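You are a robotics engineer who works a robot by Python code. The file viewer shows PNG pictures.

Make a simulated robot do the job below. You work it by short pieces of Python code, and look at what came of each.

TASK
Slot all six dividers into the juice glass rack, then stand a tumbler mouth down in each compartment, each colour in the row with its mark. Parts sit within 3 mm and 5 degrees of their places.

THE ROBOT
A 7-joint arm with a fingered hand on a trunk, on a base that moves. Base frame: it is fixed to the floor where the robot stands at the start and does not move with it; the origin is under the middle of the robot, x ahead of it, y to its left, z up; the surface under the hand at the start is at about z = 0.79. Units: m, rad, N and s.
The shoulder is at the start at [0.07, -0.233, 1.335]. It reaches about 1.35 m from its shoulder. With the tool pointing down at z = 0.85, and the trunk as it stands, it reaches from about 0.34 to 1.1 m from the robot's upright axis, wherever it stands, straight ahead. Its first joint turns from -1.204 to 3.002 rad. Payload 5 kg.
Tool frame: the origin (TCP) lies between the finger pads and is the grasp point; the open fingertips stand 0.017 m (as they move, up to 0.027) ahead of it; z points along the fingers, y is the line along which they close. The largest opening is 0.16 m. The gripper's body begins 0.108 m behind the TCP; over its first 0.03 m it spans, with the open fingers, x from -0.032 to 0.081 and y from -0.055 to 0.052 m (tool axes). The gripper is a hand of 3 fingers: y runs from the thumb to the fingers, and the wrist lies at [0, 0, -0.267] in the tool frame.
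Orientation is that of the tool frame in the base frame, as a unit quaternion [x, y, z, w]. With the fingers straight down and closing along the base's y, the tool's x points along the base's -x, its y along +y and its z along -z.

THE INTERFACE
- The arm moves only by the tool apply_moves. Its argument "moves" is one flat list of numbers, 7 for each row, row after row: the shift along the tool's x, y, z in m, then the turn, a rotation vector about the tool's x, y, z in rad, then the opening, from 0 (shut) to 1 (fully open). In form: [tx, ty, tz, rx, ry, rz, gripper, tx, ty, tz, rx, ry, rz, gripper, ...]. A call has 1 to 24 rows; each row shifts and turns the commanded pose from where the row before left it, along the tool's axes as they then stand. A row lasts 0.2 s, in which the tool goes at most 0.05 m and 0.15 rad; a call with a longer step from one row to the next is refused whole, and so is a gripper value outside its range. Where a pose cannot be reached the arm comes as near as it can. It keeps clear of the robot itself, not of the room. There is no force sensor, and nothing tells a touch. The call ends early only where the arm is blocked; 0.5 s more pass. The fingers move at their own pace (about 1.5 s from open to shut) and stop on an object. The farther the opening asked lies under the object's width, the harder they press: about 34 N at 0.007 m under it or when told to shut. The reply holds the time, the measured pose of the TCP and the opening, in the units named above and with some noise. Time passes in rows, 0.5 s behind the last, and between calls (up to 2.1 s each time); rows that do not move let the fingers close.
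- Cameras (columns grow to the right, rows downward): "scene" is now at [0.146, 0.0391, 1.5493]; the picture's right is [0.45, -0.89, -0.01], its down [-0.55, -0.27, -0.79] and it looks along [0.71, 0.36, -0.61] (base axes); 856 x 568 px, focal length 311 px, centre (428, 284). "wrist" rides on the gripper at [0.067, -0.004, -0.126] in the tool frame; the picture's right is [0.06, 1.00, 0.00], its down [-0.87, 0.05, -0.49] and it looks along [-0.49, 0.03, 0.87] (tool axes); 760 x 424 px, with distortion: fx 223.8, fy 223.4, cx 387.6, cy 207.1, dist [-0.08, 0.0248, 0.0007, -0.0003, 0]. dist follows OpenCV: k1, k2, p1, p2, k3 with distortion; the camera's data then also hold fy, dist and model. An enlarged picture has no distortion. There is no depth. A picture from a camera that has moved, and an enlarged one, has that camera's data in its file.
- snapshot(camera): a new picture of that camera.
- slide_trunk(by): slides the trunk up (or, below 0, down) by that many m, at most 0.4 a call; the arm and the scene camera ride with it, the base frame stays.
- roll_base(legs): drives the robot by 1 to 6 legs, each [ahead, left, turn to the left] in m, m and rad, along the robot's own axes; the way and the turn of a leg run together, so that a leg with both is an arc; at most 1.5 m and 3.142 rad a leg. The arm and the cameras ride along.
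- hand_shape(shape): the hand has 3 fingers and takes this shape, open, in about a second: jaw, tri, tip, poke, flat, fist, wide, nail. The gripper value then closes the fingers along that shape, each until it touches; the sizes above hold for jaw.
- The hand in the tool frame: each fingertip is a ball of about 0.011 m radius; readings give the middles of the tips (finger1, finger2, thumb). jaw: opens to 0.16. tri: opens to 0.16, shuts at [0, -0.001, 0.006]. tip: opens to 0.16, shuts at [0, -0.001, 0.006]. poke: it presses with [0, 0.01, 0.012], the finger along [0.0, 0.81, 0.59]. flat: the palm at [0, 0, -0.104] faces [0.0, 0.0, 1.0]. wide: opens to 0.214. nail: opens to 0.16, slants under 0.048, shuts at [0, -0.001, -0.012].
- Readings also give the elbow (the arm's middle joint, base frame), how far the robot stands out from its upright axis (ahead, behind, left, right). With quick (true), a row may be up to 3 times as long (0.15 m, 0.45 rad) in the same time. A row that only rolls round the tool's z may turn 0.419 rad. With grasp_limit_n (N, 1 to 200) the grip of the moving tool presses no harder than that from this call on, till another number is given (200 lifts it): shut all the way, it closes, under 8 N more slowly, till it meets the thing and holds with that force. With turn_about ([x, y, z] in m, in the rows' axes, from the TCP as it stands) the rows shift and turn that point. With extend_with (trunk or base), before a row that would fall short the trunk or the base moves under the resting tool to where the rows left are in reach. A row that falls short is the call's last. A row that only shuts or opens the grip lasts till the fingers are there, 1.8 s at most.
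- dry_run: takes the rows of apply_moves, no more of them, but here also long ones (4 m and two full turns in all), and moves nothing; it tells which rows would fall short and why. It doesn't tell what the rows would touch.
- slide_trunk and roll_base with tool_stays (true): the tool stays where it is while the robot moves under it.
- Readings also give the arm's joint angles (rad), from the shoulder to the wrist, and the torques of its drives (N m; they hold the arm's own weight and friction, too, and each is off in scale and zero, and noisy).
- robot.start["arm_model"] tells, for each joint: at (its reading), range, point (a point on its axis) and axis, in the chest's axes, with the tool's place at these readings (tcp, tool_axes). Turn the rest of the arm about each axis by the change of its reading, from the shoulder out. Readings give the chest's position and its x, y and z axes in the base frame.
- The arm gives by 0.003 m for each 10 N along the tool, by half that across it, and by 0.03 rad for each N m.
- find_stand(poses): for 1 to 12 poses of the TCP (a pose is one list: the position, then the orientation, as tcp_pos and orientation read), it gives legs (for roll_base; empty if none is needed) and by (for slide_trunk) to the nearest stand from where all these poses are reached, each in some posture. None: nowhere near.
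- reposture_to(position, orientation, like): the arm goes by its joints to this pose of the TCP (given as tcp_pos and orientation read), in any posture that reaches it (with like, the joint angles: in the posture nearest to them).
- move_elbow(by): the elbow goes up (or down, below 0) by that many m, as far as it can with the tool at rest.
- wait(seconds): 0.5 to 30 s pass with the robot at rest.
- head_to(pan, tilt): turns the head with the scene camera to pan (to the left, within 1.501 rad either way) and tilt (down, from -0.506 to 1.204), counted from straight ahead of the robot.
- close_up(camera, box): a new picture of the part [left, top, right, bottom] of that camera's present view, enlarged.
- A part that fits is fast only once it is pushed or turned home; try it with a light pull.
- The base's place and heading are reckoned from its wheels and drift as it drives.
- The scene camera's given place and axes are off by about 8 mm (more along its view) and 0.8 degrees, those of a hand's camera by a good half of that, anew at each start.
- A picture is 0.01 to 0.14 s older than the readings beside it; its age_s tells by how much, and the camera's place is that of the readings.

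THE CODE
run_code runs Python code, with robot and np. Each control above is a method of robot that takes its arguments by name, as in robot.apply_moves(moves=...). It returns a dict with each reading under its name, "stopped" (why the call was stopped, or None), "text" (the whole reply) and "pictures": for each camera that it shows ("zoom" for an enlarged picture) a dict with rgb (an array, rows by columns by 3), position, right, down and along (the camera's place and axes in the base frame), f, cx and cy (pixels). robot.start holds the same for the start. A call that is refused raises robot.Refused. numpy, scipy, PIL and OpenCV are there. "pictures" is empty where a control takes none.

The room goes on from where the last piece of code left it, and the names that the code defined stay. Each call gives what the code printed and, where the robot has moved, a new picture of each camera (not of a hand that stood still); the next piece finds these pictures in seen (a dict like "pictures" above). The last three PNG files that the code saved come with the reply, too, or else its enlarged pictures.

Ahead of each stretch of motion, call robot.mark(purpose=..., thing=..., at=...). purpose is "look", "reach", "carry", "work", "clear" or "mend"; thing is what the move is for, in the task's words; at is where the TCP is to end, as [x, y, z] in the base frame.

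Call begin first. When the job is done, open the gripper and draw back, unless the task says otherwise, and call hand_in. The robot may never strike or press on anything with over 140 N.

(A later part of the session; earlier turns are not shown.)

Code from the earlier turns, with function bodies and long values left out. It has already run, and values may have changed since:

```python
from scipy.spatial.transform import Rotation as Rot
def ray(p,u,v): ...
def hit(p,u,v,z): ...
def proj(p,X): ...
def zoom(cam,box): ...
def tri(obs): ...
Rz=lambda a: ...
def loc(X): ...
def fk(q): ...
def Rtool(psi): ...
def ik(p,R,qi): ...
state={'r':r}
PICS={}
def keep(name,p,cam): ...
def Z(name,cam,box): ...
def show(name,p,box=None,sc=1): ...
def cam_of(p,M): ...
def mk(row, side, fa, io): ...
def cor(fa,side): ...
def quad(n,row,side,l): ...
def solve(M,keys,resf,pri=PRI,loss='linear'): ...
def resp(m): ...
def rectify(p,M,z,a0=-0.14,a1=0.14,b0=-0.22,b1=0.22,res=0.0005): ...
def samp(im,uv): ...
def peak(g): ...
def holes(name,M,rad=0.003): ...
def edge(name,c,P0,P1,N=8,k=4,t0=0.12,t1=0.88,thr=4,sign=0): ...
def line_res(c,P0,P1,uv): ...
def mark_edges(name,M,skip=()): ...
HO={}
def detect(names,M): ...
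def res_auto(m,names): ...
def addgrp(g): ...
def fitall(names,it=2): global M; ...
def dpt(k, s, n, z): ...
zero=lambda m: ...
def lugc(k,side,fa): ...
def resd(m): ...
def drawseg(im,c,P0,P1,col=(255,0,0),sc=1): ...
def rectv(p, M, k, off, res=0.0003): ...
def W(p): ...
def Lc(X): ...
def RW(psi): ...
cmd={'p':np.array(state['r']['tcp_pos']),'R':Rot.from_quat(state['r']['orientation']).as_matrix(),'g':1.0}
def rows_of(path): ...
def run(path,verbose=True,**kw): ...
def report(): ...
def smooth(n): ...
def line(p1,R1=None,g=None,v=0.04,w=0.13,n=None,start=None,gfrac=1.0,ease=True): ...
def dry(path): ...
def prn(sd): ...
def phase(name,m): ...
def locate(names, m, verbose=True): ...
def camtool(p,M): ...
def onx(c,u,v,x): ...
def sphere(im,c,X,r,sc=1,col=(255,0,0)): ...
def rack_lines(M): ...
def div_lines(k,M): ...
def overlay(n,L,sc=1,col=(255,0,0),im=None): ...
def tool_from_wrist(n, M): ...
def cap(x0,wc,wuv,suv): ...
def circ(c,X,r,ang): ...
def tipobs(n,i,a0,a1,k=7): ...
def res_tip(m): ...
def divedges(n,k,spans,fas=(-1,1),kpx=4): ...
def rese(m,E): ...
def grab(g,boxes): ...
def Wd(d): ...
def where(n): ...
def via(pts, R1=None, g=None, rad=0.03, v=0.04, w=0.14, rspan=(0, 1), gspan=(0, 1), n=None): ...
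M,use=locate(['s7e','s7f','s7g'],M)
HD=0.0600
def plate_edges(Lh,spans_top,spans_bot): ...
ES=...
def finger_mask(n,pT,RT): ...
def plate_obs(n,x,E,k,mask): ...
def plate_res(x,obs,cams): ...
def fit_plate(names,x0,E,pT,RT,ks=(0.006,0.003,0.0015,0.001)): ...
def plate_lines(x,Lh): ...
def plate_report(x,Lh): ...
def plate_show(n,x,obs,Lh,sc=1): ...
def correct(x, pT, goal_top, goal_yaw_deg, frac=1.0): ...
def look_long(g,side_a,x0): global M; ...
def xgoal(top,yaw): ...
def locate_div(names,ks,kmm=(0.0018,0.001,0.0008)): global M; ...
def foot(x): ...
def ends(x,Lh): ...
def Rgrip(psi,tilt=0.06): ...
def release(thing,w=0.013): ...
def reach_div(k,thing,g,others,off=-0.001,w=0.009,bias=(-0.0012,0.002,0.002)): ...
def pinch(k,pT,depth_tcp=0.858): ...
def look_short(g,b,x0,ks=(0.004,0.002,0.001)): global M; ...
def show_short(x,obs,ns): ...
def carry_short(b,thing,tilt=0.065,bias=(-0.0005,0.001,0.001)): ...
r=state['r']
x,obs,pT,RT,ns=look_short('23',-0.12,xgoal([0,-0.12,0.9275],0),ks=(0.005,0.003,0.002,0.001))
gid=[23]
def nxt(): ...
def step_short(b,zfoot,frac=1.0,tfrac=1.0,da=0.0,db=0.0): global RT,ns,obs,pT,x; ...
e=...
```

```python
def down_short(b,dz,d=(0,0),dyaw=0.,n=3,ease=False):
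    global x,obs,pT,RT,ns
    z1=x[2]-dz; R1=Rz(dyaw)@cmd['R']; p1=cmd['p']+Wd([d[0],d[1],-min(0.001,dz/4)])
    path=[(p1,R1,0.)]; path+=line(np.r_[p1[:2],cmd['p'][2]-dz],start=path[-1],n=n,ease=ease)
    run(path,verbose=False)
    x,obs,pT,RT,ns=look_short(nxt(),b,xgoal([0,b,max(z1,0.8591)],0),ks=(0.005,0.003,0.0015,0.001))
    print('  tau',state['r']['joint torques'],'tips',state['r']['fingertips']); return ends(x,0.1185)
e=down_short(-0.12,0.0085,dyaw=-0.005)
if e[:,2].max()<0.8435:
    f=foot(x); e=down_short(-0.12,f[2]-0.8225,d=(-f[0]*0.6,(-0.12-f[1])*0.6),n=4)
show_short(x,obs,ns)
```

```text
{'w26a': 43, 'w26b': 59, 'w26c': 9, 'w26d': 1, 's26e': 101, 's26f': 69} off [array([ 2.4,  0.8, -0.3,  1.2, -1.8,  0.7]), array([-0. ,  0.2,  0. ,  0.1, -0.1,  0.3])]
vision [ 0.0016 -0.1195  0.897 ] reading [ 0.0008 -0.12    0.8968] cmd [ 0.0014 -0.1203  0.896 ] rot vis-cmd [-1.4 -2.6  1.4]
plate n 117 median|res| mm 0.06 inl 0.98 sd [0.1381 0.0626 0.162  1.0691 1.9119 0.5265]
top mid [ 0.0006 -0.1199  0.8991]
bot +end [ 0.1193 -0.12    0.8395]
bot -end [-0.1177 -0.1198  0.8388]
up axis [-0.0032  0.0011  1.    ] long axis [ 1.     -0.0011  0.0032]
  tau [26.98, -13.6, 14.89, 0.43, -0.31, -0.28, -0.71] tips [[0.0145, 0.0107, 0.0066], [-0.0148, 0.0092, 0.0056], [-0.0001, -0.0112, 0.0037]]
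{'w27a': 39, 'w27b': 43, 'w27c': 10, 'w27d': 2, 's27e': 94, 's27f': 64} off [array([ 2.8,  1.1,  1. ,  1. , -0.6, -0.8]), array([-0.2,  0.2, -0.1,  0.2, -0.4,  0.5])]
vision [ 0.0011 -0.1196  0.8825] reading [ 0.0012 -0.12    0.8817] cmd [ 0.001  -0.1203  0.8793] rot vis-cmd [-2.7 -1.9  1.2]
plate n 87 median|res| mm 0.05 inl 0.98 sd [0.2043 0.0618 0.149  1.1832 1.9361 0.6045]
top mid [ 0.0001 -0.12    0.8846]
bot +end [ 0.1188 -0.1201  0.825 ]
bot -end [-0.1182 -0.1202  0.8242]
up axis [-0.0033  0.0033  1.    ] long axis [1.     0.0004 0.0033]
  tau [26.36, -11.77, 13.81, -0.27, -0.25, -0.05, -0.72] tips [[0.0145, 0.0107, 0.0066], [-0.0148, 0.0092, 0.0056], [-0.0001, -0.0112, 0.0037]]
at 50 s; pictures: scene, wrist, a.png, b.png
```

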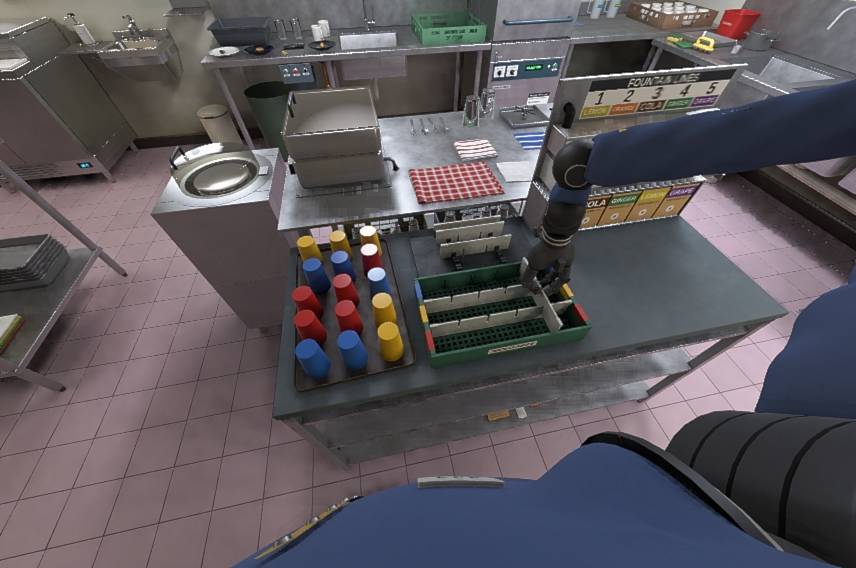

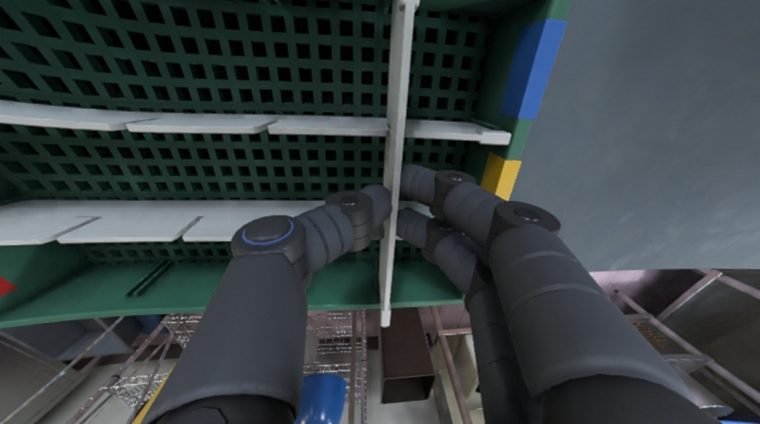

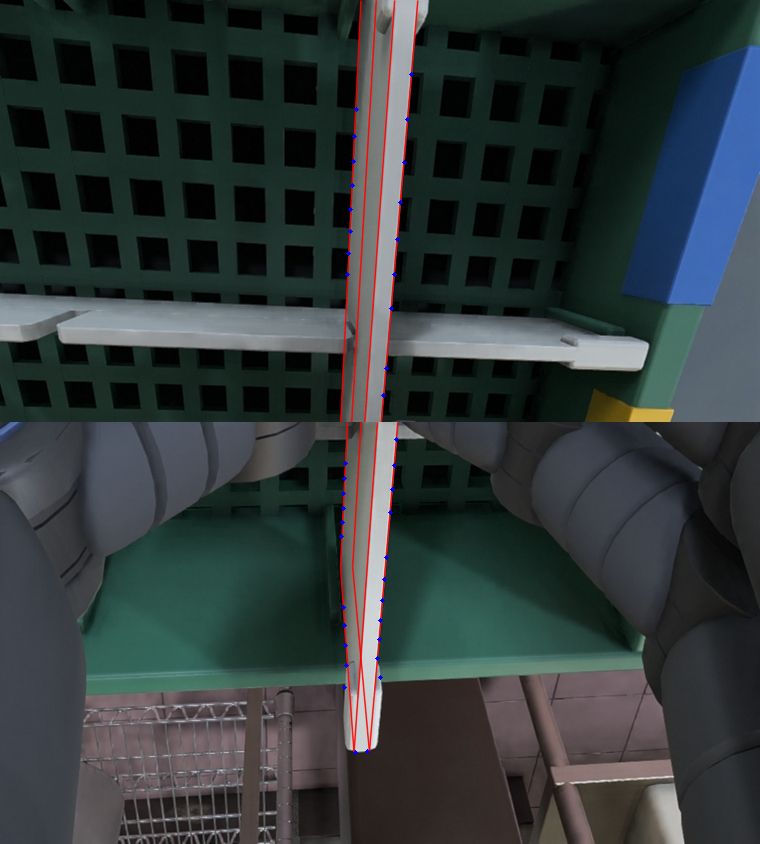

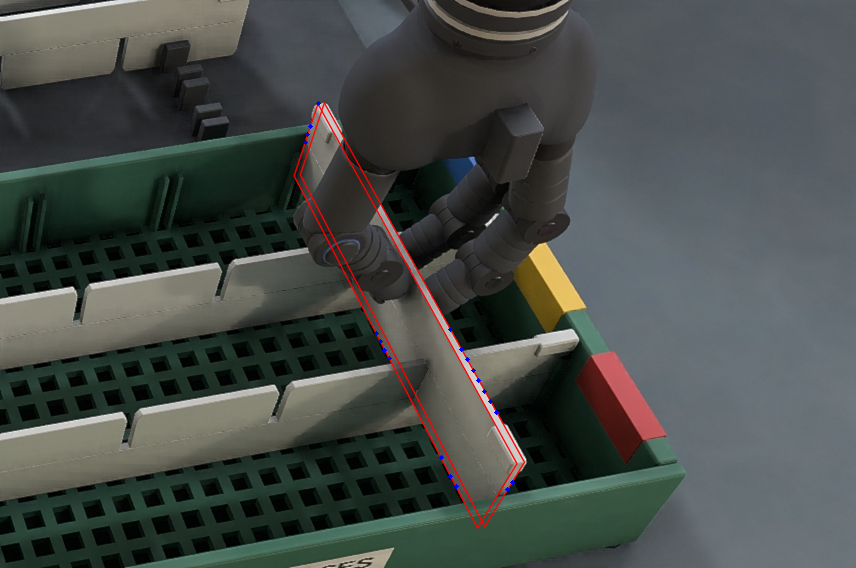

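```python
e=down_short(-0.12,x[2]-0.8591+0.002,n=4,ease=True)
show('b',plate_show(ns[5],x,obs,0.1185))
if abs(x[2]-0.8591)<0.001:
    release('first short divider')
    pT,RT=reach_div('S2','second short divider',nxt(),['S2','S3','S4'],off=0.0,w=0.011)
```

```text
{'w28a': 27, 'w28b': 31, 'w28c': 10, 'w28d': 0, 's28e': 85, 's28f': 48} off [array([ 1.8,  0.5, -0.8,  0.8, -3.1, -0.8]), array([-0.2,  0.2, -0.4, -0. , -0.5,  0.4])]
vision [ 0.0005 -0.1196  0.8564] reading [ 0.0008 -0.1193  0.8567] cmd [ 0.001  -0.1203  0.8519] rot vis-cmd [-1.8 -5.8  1.9]
plate n 44 median|res| mm 0.02 inl 0.93 sd [1.05   0.0754 0.3797 5.6894 8.0728 1.9326]
top mid [ 0.001  -0.1202  0.8586]
bot +end [ 0.1192 -0.122   0.798 ]
bot -end [-0.1178 -0.1216  0.7992]
up axis [0.0049 0.0264 0.9996] long axis [ 1.     -0.0014 -0.0049]
  tau [23.62, -8.81, 12.37, -0.49, 0.34, -0.06, -0.77] tips [[0.0145, 0.0107, 0.0066], [-0.0148, 0.0092, 0.0056], [-0.0001, -0.0112, 0.0037]]
t 57.0 tcp(rack) [ 0.249  -0.0164  0.8601] meas-cmd mm [1.  1.6 0.9] rot mrad [1.8 2.8 1.5] w 0.0113 
  tips [[0.0152, 0.0159, 0.0058], [-0.0143, 0.0163, 0.0058], [0.0003, -0.0165, 0.005]] 
  q [1.728, 0.67, -2.089, 1.506, -1.203, 0.188, -0.744] tau [38.99, -3.72, 15.43, -2.33, -0.26, 0.16, -0.65] chest [0.0701, 0.2345, 1.3343]
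gw29 68 med px 0.41 off [-0.1347  0.4879 -0.6383  0.4375  0.7046 -1.3578]
vision [ 0.2479 -0.0167  0.8614] reading [ 0.249  -0.0164  0.8601] cmd [ 0.2479 -0.018   0.8592] rot vis-cmd [0.7 3.1 1.3]
tips [array([ 0.2317, -0.0319,  0.8566]), array([ 0.2312, -0.0024,  0.8567]), array([ 0.264 , -0.017 ,  0.8554])] S2 0.24673613357718197 -0.016005552592864722
at 57 s; pictures: scene, wrist, b.png, a.png
```

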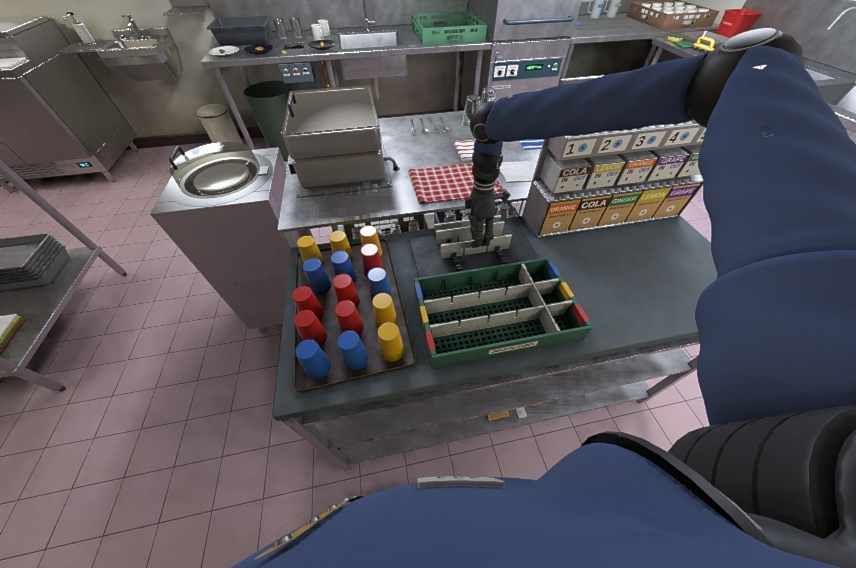

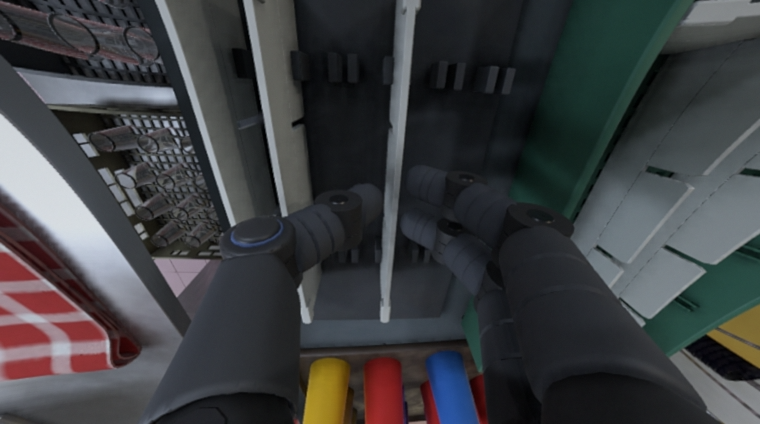

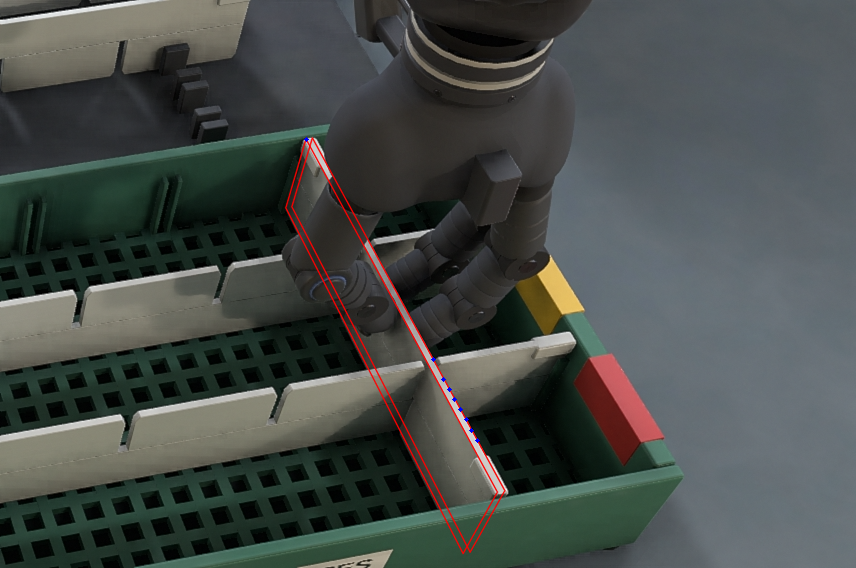

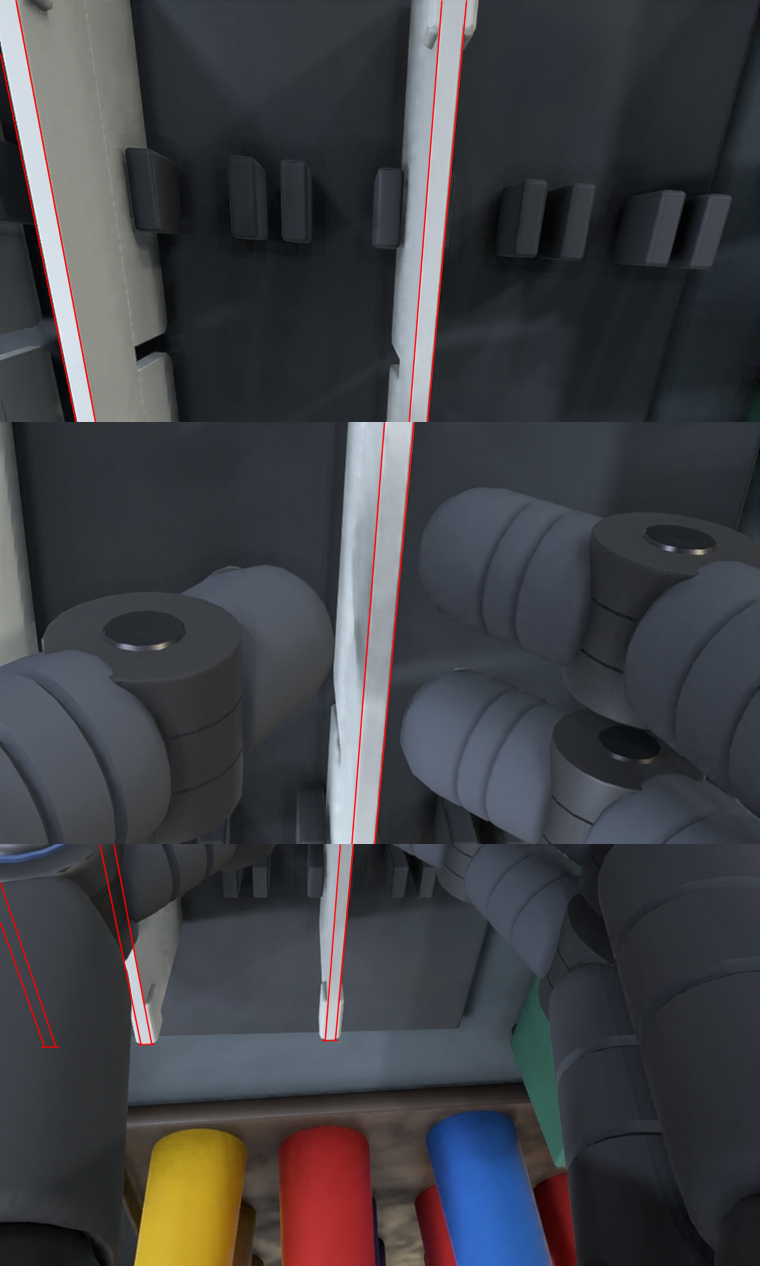

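```python
pinch('S2',pT)
r=state['r']; assert r['gripper_width']<0.006 and r['fingertips'][0][1]>0.008
carry_short(-0.04,'second short divider',tilt=0.082,bias=(-0.0005,0.0003,0.004))
x,obs,pT,RT,ns=look_short(nxt(),-0.04,xgoal([0,-0.04,0.926],0),ks=(0.005,0.003,0.002,0.001)); show_short(x,obs,ns)
```

```text
t 58.4 tcp(rack) [ 0.2454 -0.0157  0.8569] meas-cmd mm [-1.1  1.7  1.1] rot mrad [-1.   3.3 -1.2] w 0.003 
  tips [[0.0151, 0.0109, 0.0059], [-0.0153, 0.0109, 0.0066], [-0.0001, -0.0109, 0.0039]] 
  q [1.723, 0.674, -2.089, 1.511, -1.197, 0.183, -0.742] tau [38.66, -2.89, 14.31, -2.78, -0.17, 0.18, -0.77] chest [0.0699, 0.2345, 1.3343]
20
t 62.9 tcp(rack) [ 0.0003 -0.0415  0.924 ] meas-cmd mm [-0.2 -1.2  1.5] rot mrad [ 1.4  3.2 -0.8] w 0.0031 
  tips [[0.0151, 0.0109, 0.0059], [-0.0153, 0.0109, 0.0066], [-0.0001, -0.0109, 0.0039]] 
  q [1.976, 0.934, -2.243, 2.215, -1.237, -0.038, -1.939] tau [27.94, -10.99, 14.7, -0.37, -0.5, 0.15, -0.67] chest [0.0685, 0.2329, 1.3369]
{'w30a': 69, 'w30b': 86, 'w30c': 16, 'w30d': 0, 's30e': 95, 's30f': 84} off [array([ 1.7, -0.5, -0.1, -0.3, -0.5,  0.9]), array([-0.8, -0.6,  0.4,  1.1, -0.6,  1. ])]
vision [ 0.0009 -0.0411  0.9236] reading [ 0.0003 -0.0415  0.924 ] cmd [ 0.0005 -0.0403  0.9225] rot vis-cmd [ 3.5  2.6 -0.6]
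plate n 102 median|res| mm 0.05 inl 0.98 sd [0.161  0.0734 0.256  1.0852 3.2846 0.7113]
top mid [-0.0002 -0.042   0.9251]
bot +end [ 0.118  -0.0416  0.8645]
bot -end [-0.119  -0.0393  0.8656]
up axis [ 0.0045 -0.0256  0.9997] long axis [ 0.9999 -0.0097 -0.0047]
at 63 s; pictures: scene, wrist, a.png, b.png
```

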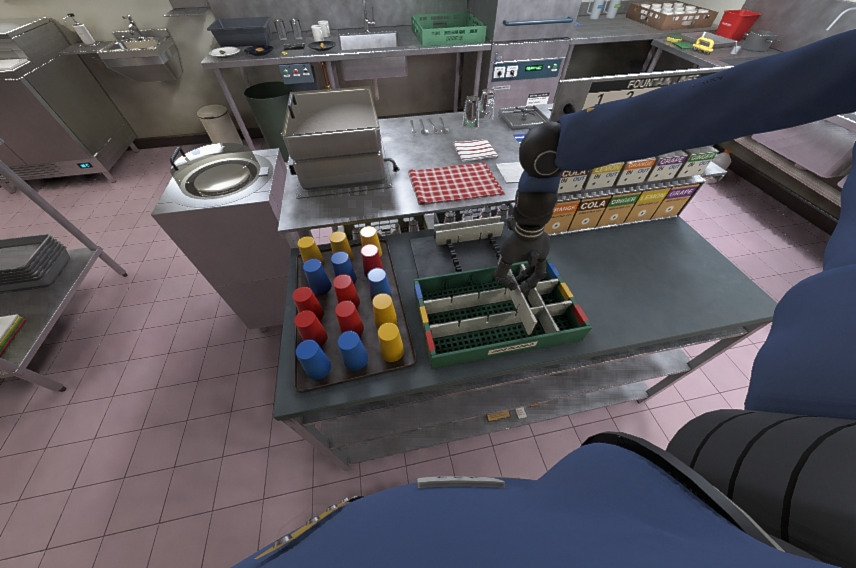

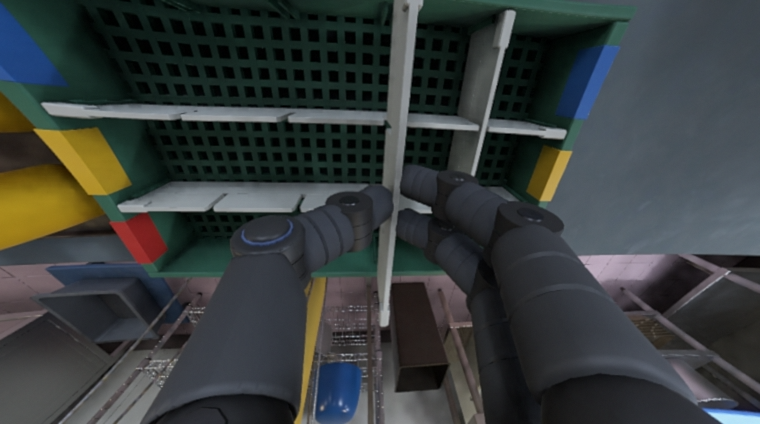

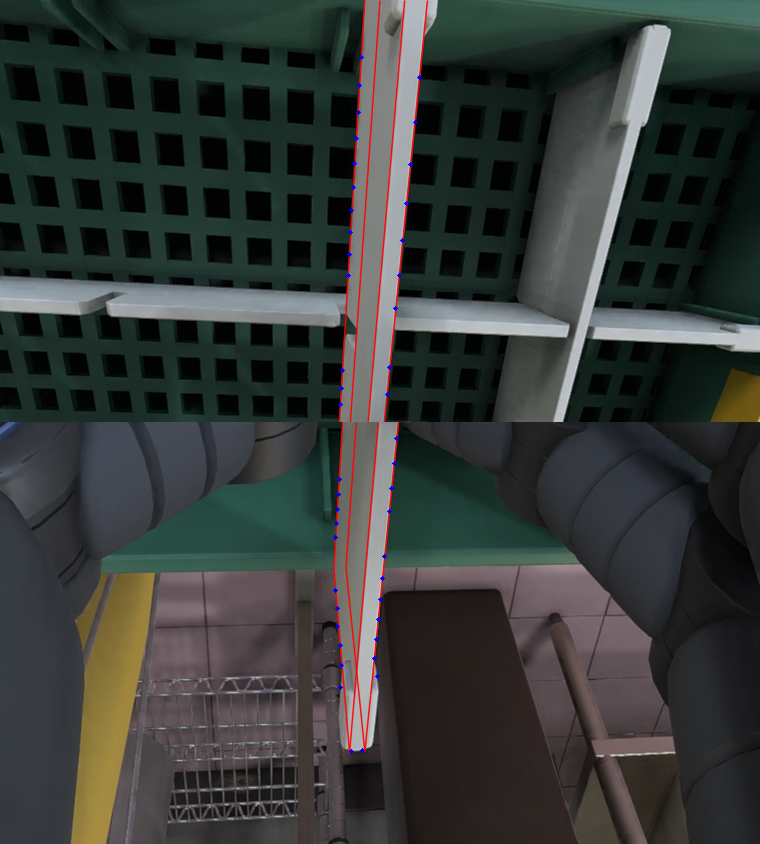

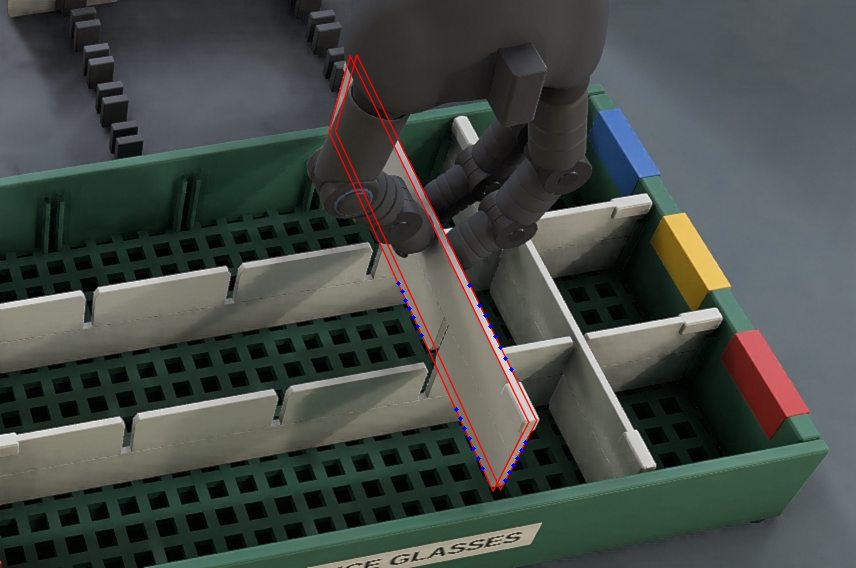

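```python
e=step_short(-0.04,0.8622,da=0.0006)
f=foot(x); yaw=x[5]
if abs(f[0])<0.002:
    e=down_short(-0.04,f[2]-0.8478,d=(-f[0]*0.8,(-0.04-f[1])*0.8),dyaw=(-yaw*0.9 if abs(yaw)>0.002 else 0.),n=3)
show_short(x,obs,ns)
```

```text
{'w31a': 57, 'w31b': 83, 'w31c': 16, 'w31d': 0, 's31e': 94, 's31f': 83} off [array([ 2.4,  0.5, -0.2,  0.6, -2.1, -1.2]), array([-1. , -0.9,  0.3,  1.2, -0.8,  1.2])]
vision [ 0.0013 -0.038   0.9206] reading [ 0.0004 -0.038   0.9192] cmd [ 0.0013 -0.0384  0.9196] rot vis-cmd [ 1.8 -4.5 -1.9]
plate n 103 median|res| mm 0.05 inl 0.97 sd [0.1681 0.0805 0.2765 1.0693 3.4528 0.7453]
top mid [ 0.0002 -0.0388  0.9221]
bot +end [ 0.1192 -0.039   0.8631]
bot -end [-0.1178 -0.0387  0.8612]
up axis [-0.008   0.0014  1.    ] long axis [ 1.     -0.0011  0.008 ]
  tau [28.59, -10.91, 13.17, -0.98, -0.6, 0.11, -0.68] tips [[0.0151, 0.0109, 0.0059], [-0.0153, 0.0109, 0.0066], [-0.0001, -0.0109, 0.0039]]
{'w32a': 52, 'w32b': 79, 'w32c': 11, 'w32d': 0, 's32e': 92, 's32f': 82} off [array([ 1.9, -0.7,  0.1,  3.3, -1.7,  0.8]), array([-1. , -0.6,  0.3,  1. , -0.8,  1.1])]
vision [ 0.0004 -0.0396  0.9074] reading [-0.0002 -0.039   0.9074] cmd [ 0.0007 -0.0393  0.9053] rot vis-cmd [ 1.4 -3.3 -1.9]
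plate n 105 median|res| mm 0.05 inl 0.98 sd [0.1643 0.0792 0.2706 1.0392 3.4998 0.7571]
top mid [-0.0006 -0.0404  0.9087]
bot +end [ 0.1182 -0.0407  0.8493]
bot -end [-0.1188 -0.0403  0.8481]
up axis [-0.0049  0.0013  1.    ] long axis [ 1.     -0.0014  0.0049]
  tau [28.7, -9.36, 14.11, -0.08, -0.43, 0.07, -0.67] tips [[0.0151, 0.0109, 0.0059], [-0.0153, 0.0109, 0.0066], [-0.0001, -0.0109, 0.0039]]
at 65 s; pictures: scene, wrist, a.png, b.png
```

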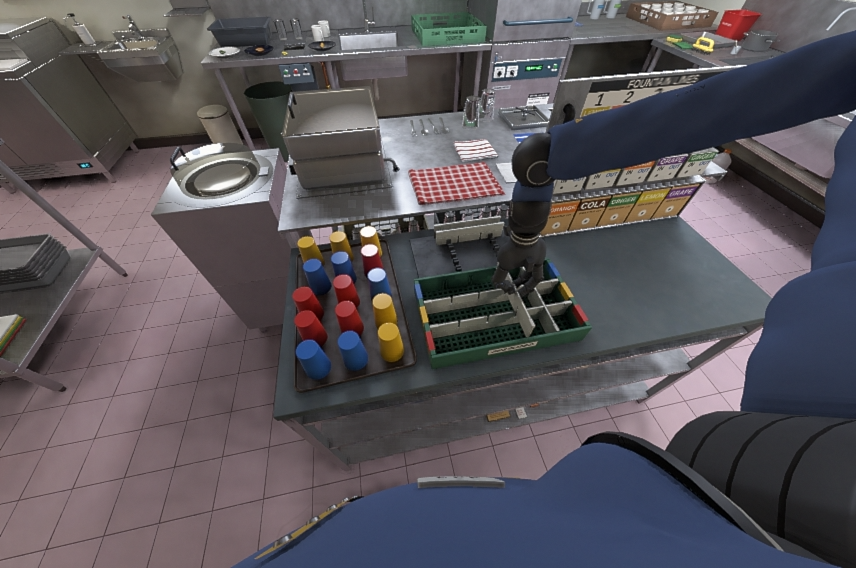

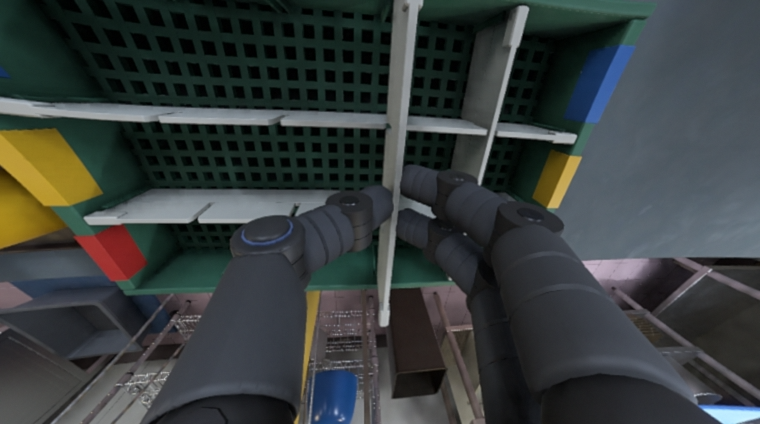

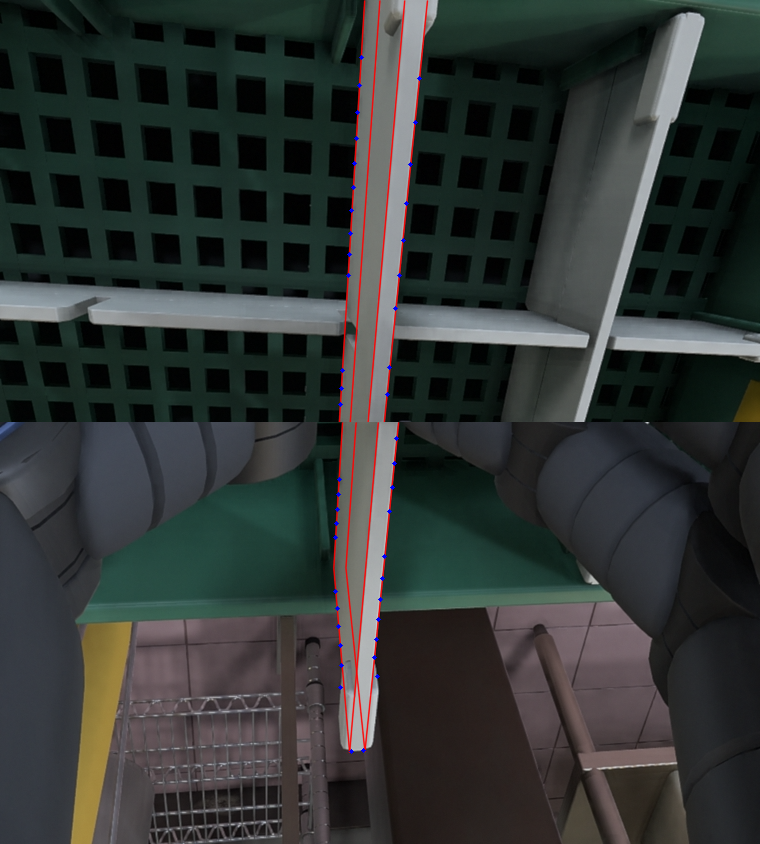

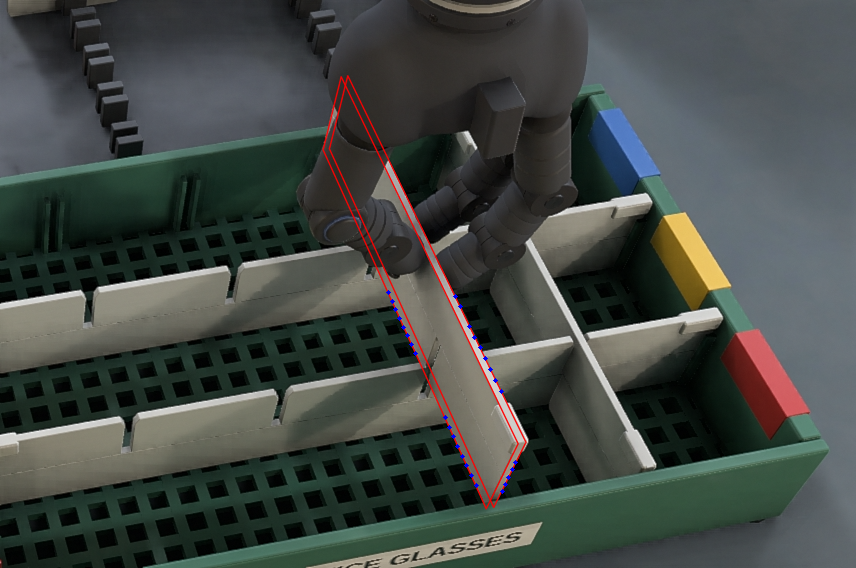

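```python
def finish_short(b,dz=0.0085):
    global e
    f=foot(x); yaw=x[5]; rel=x[2]-pT[2]
    e=down_short(b,dz,d=(-f[0]*0.5,(b-f[1])*0.8),dyaw=(-yaw*0.9 if abs(yaw)>0.003 else 0.))
    if pT[2]+rel-HD>0.8432 or abs(x[2]-pT[2]-rel)>0.0012: print('NOT ENTERED'); return False
    f=foot(x); e=down_short(b,pT[2]+rel-0.8591+0.002,d=(-f[0]*0.6,(b-f[1])*0.6),n=6,ease=True)
    print('top by hand',pT[2]+rel,'by fit',x[2])
    return abs(pT[2]+rel-0.8591)<0.0012 and abs(x[2]-0.8591)<0.0012
ok=finish_short(-0.04); show('b',PICS[ns[5]]); print(ok)
if ok:
    release('second short divider')
    pT,RT=reach_div('S3','third short divider',nxt(),['S3','S4'],off=-0.001,w=0.009,bias=(-0.0005,0.0012,0.002))
```

```text
{'w33a': 49, 'w33b': 58, 'w33c': 11, 'w33d': 1, 's33e': 88, 's33f': 76} off [array([ 3.4, -0.6,  1. ,  1.7, -1. , -0.3]), array([-0.8, -0.6,  0.3,  1.1, -0.6,  1. ])]
vision [ 0.0015 -0.0387  0.8978] reading [ 0.0016 -0.0383  0.8981] cmd [ 0.0009 -0.0389  0.8968] rot vis-cmd [ 1.1 -3.5 -1.7]
plate n 104 median|res| mm 0.04 inl 0.98 sd [0.1716 0.0788 0.2697 1.0244 3.4706 0.7392]
top mid [ 0.0004 -0.0395  0.8992]
bot +end [ 0.119  -0.0398  0.8394]
bot -end [-0.118  -0.0396  0.8391]
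up axis [-0.0012  0.0035  1.    ] long axis [ 1.     -0.0013  0.0012]
  tau [28.94, -9.1, 13.56, 0.1, -0.3, -0.28, -0.7] tips [[0.0151, 0.0109, 0.0059], [-0.0153, 0.0109, 0.0066], [-0.0001, -0.0109, 0.0039]]
{'w34a': 29, 'w34b': 32, 'w34c': 12, 'w34d': 4, 's34e': 57, 's34f': 53} off [array([ 2.5, -0.5,  0.8,  2.4,  0.3, -1. ]), array([-0.1,  0.1,  0. ,  0.3, -0.2,  0.4])]
vision [ 0.0015 -0.0392  0.8576] reading [ 0.0013 -0.0388  0.8571] cmd [ 0.0006 -0.039   0.8548] rot vis-cmd [ 1.9 -2.9 -2.2]
plate n 50 median|res| mm 0.04 inl 0.86 sd [ 0.5682  0.2077  0.9285  8.7608 14.3191  3.0711]
top mid [-0.0056 -0.0402  0.8583]
bot +end [ 0.1126 -0.0414  0.7976]
bot -end [-0.1244 -0.0413  0.799 ]
up axis [0.0059 0.018  0.9998] long axis [ 1.     -0.0005 -0.0059]
  tau [28.31, -7.55, 13.92, 0.14, -0.2, -0.22, -0.59] tips [[0.015, 0.0116, 0.0055], [-0.0153, 0.0111, 0.0049], [0.0004, -0.0093, 0.0043]]
top by hand 0.858943959446407 by fit 0.8582614567661774
True
t 73.7 tcp(rack) [ 0.3153 -0.0153  0.8603] meas-cmd mm [1.1 2.4 1.1] rot mrad [-3.  -0.7  1.6] w 0.0096 
  tips [[0.0151, 0.0152, 0.0057], [-0.0151, 0.0154, 0.0064], [-0.0003, -0.0166, 0.0058]] 
  q [1.679, 0.581, -2.044, 1.283, -1.244, 0.23, -0.86] tau [41.63, -1.74, 14.75, -3.37, -0.15, 0.06, -0.58] chest [0.0694, 0.2354, 1.3336]
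gw35 81 med px 0.44 off [ 0.0786  5.8191 -3.4865  1.3076 -0.0683  1.669 ]
vision [ 0.3142 -0.0099  0.8568] reading [ 0.3153 -0.0153  0.8603] cmd [ 0.3142 -0.0176  0.8592] rot vis-cmd [-1.   0.8  2.4]
tips [array([ 0.2987, -0.0251,  0.8521]), array([0.2984, 0.0051, 0.8513]), array([ 0.3304, -0.0096,  0.85  ])] S3 0.31470669054526945 -0.01642091892024822
at 74 s; pictures: scene, wrist, b.png, a.png
```

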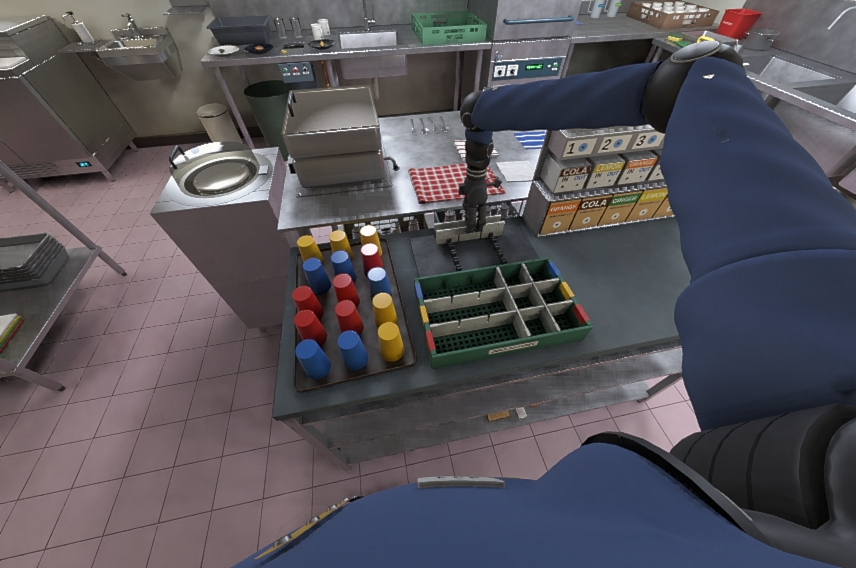

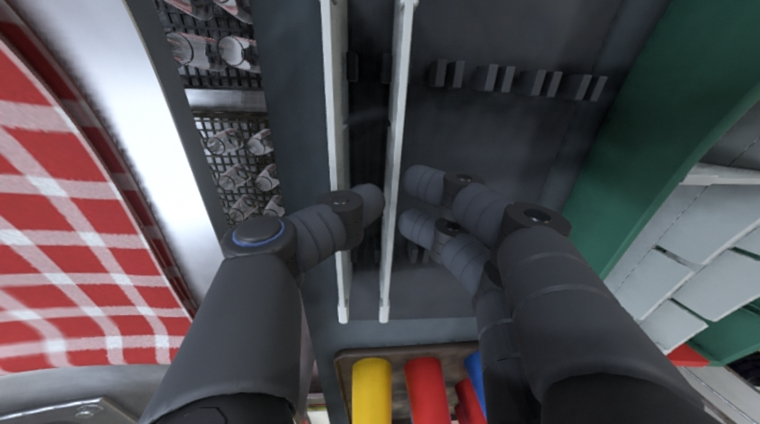

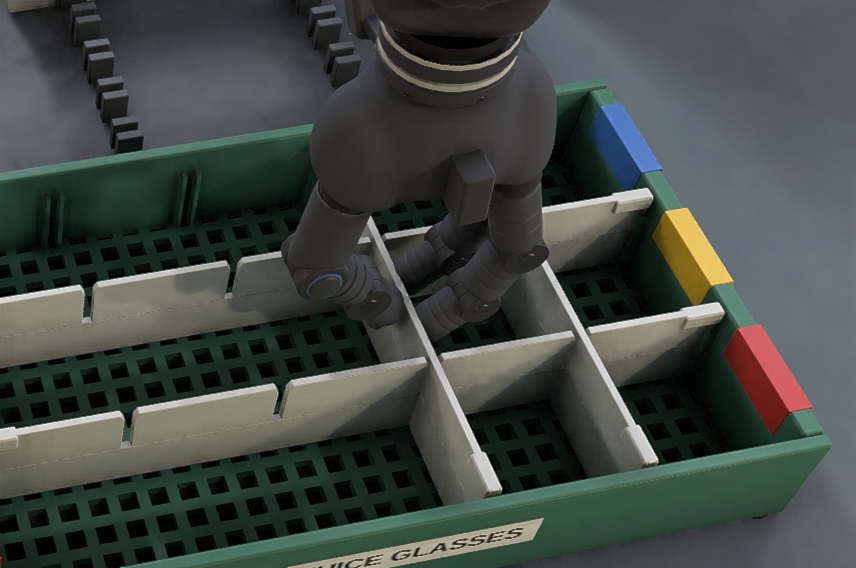

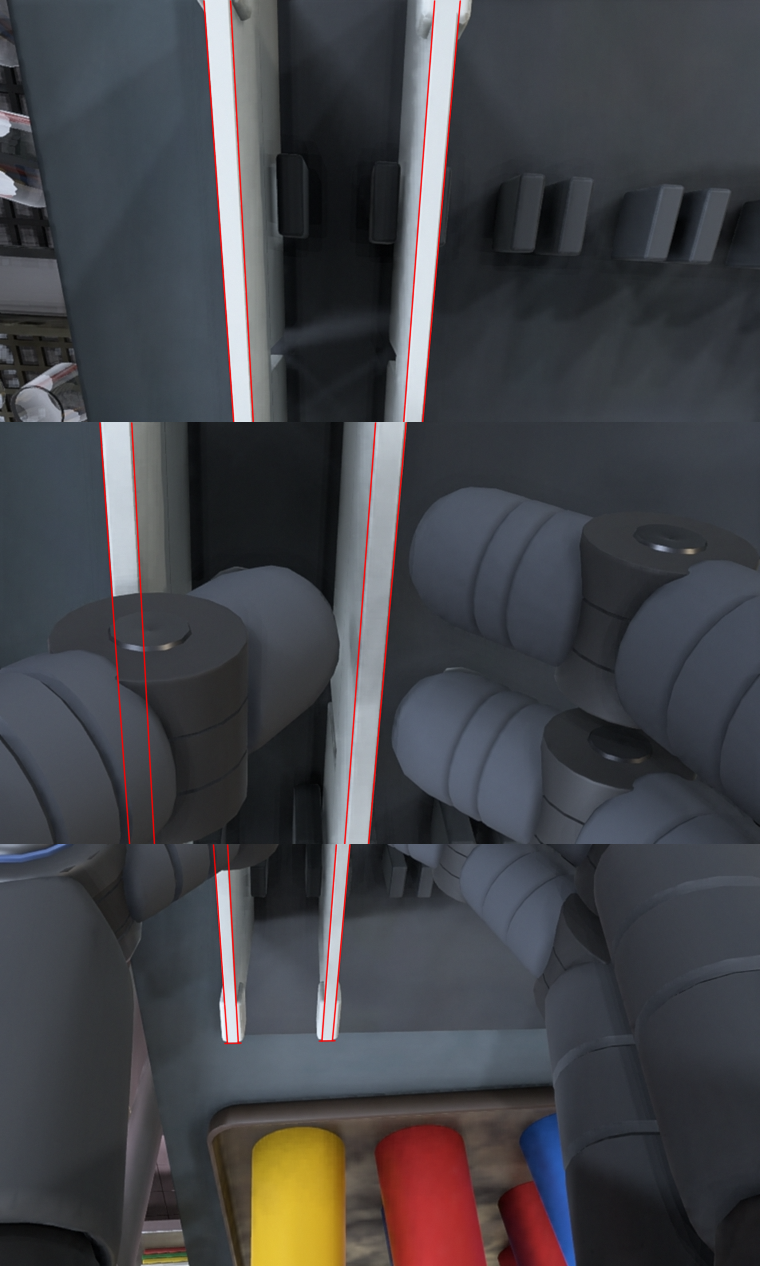

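```python
pT=np.r_[0.3146,(Lc(state['r']['tcp_pos'])+[0,0.0003,0.0007])[1:]]
pinch('S3',pT)
r=state['r']; assert r['gripper_width']<0.006 and r['fingertips'][0][1]>0.008
carry_short(0.04,'third short divider',tilt=0.095,bias=(0.0,0.0,0.004))
x,obs,pT,RT,ns=look_short(nxt(),0.04,xgoal([0,0.04,0.925],0),ks=(0.005,0.003,0.002,0.001)); show_short(x,obs,ns)
```

```text
t 75.2 tcp(rack) [ 0.3142 -0.0166  0.8559] meas-cmd mm [ 0.2  2.5 -0.3] rot mrad [-3.  -0.7  1.6] w 0.0039 
  tips [[0.0157, 0.0113, 0.0058], [-0.0153, 0.0111, 0.0064], [-0.0002, -0.0108, 0.0043]] 
  q [1.686, 0.581, -2.063, 1.29, -1.229, 0.237, -0.853] tau [41.89, -1.11, 14.18, -2.77, -0.24, 0.12, -0.61] chest [0.0705, 0.2351, 1.3318]
19
t 79.4 tcp(rack) [0.0007 0.0421 0.9242] meas-cmd mm [0.7 2.1 1.7] rot mrad [-1.7  3.6 -4.8] w 0.0034 
  tips [[0.0149, 0.0095, 0.0053], [-0.0154, 0.0098, 0.0063], [-0.0002, -0.0108, 0.0043]] 
  q [1.943, 0.766, -2.192, 2.238, -1.229, -0.021, -1.749] tau [30.9, -7.34, 14.13, 0.05, -0.42, -0.01, -0.67] chest [0.069, 0.2348, 1.3349]
{'w36a': 73, 'w36b': 53, 'w36c': 16, 'w36d': 0, 's36e': 63, 's36f': 64} off [array([ 1.7, -0.1,  1.2,  2.2, -5.5, -0.5]), array([-0.3, -0.5,  0.5,  1.1, -0. ,  0.8])]
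vision [0.0003 0.0408 0.9254] reading [0.0007 0.0421 0.9242] cmd [0.     0.04   0.9225] rot vis-cmd [ 0.6  1.5 -2.3]
plate n 101 median|res| mm 0.05 inl 0.98 sd [0.2084 0.0901 0.3773 1.0707 4.5442 0.7983]
top mid [-0.0014  0.0403  0.9278]
bot +end [0.1171 0.0401 0.8679]
bot -end [-0.1199  0.0409  0.8678]
up axis [-0.0004 -0.003   1.    ] long axis [ 1.     -0.0033  0.0004]
at 79 s; pictures: scene, wrist, a.png, b.png
```

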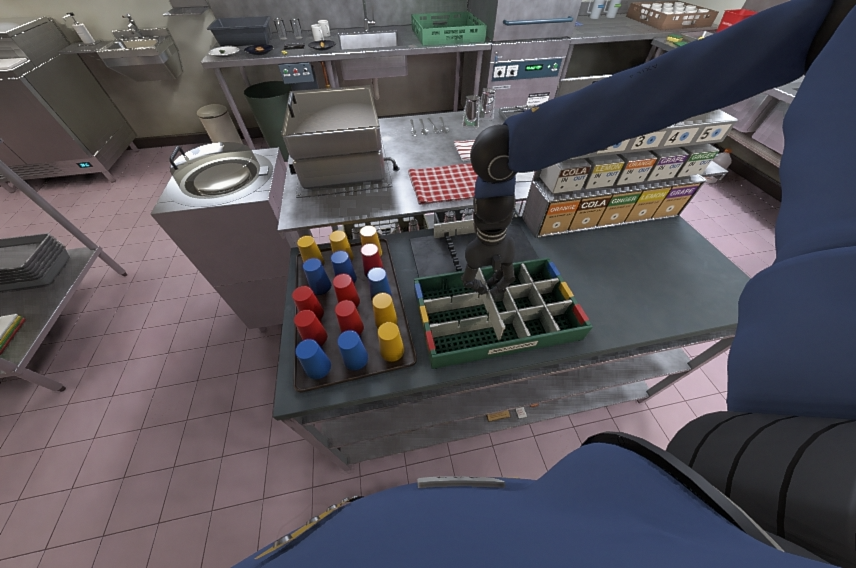

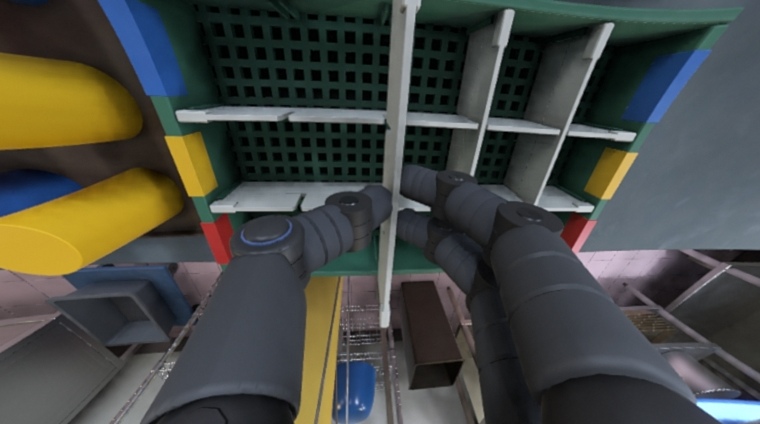

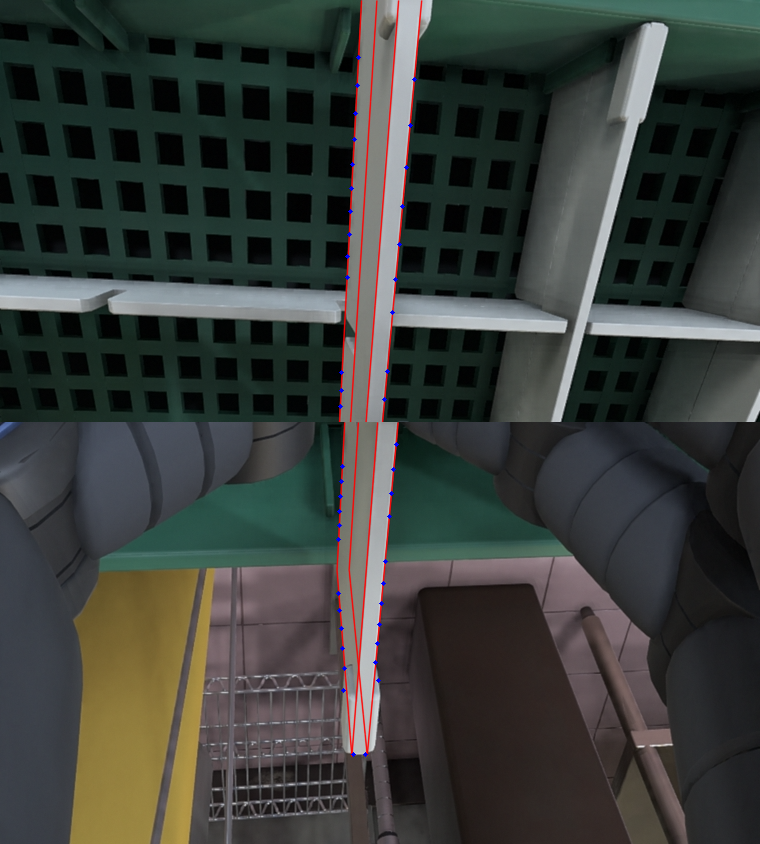

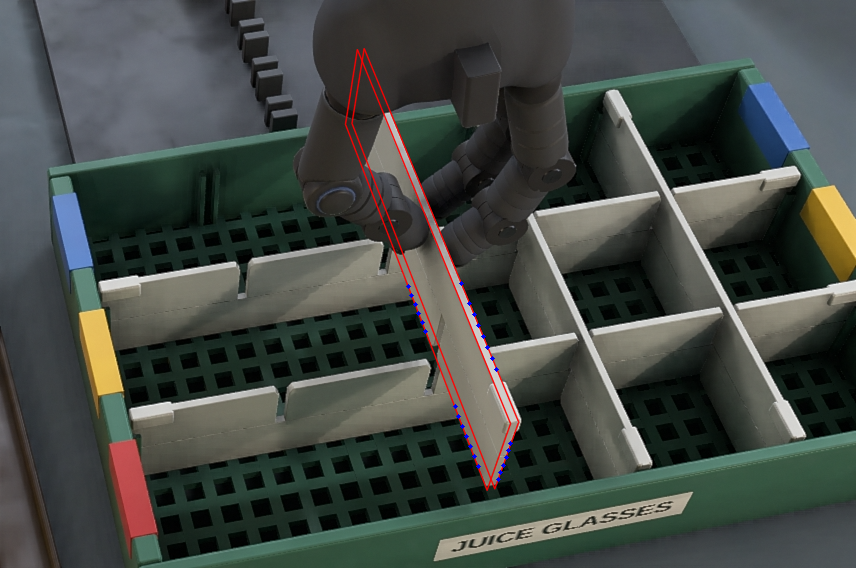

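```python
f=foot(x)
e=down_short(0.04,f[2]-0.8478,d=(-f[0]*0.9,(0.04-f[1])*0.8),dyaw=-x[5]*0.9,n=4)
show_short(x,obs,ns)
if np.abs(e[:,1]-0.04).max()<0.0012 and abs(foot(x)[0])<0.0015 and e[:,2].max()<0.852:
    ok=finish_short(0.04); show('c',PICS[ns[5]]); print(ok)
```

```text
{'w37a': 54, 'w37b': 50, 'w37c': 18, 'w37d': 0, 's37e': 58, 's37f': 60} off [array([ 0.9, -0.5,  0.9,  1.5, -4. , -1.7]), array([-0.2, -0.4,  0.6,  0.9,  0.1,  0.7])]
vision [0.001  0.0405 0.9055] reading [-0.001   0.041   0.9043] cmd [0.0012 0.0396 0.9025] rot vis-cmd [ 0.5 -4.1  3.6]
plate n 106 median|res| mm 0.04 inl 0.96 sd [0.1872 0.0836 0.3436 1.0173 4.1617 0.7567]
top mid [-0.0008  0.0401  0.9081]
bot +end [0.1178 0.0409 0.8483]
bot -end [-0.1192  0.0397  0.8478]
up axis [-0.0021 -0.0032  1.    ] long axis [1.     0.0051 0.0021]
  tau [30.98, -6.16, 13.23, -0.81, -0.41, 0.16, -0.7] tips [[0.0149, 0.0095, 0.0053], [-0.0154, 0.0098, 0.0063], [-0.0002, -0.0108, 0.0043]]
{'w38a': 47, 'w38b': 40, 'w38c': 14, 'w38d': 1, 's38e': 57, 's38f': 61} off [array([ 1.1,  0.2,  0.5,  0.1, -4.2, -0.3]), array([-0.4, -0.3,  0.6,  0.9, -0.1,  0.7])]
vision [0.0018 0.0401 0.8972] reading [0.0019 0.0415 0.8961] cmd [0.0016 0.0394 0.894 ] rot vis-cmd [ 0.9 -5.1  0.1]
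plate n 110 median|res| mm 0.04 inl 0.96 sd [0.1848 0.0813 0.3276 0.9998 3.897  0.7454]
top mid [0.0005 0.0396 0.9002]
bot +end [0.1164 0.0398 0.8352]
bot -end [-0.1204  0.0414  0.8453]
up axis [ 0.0427 -0.0169  0.9989] long axis [ 0.9991 -0.0067 -0.0428]
  tau [28.32, -6.39, 11.91, 1.2, -0.59, 1.47, -0.74] tips [[0.0148, 0.0107, 0.0065], [-0.0154, 0.0098, 0.0063], [-0.0002, -0.0108, 0.0043]]
{'w39a': 28, 'w39b': 32, 'w39c': 8, 'w39d': 4, 's39e': 41, 's39f': 44} off [array([ 2.1,  0.1,  1.4, -0.9, -1.3,  0.7]), array([ 0.1,  0.4, -0.1, -0. , -0.1,  0.2])]
vision [0.0031 0.0415 0.8621] reading [0.002  0.041  0.8614] cmd [0.0028 0.039  0.8514] rot vis-cmd [ 0.6 -2.9 -0.1]
plate n 24 median|res| mm 0.07 inl 1.0 sd [ 2.1074  0.9086  5.9149  5.6588 85.5424  5.412 ]
top mid [0.0041 0.0447 0.8729]
bot +end [0.1237 0.04   0.8153]
bot -end [-0.1132  0.0377  0.8111]
up axis [-0.0186  0.0976  0.995 ] long axis [0.9998 0.0097 0.0178]
  tau [23.52, -2.87, 6.24, -0.65, -1.3, -0.63, -0.75] tips [[0.0148, 0.0107, 0.0065], [-0.0154, 0.0111, 0.0064], [0.0008, -0.0087, 0.0018]]
top by hand 0.8646268855444896 by fit 0.8728882809929059
False
at 84 s; pictures: scene, wrist, a.png, b.png, c.png
```

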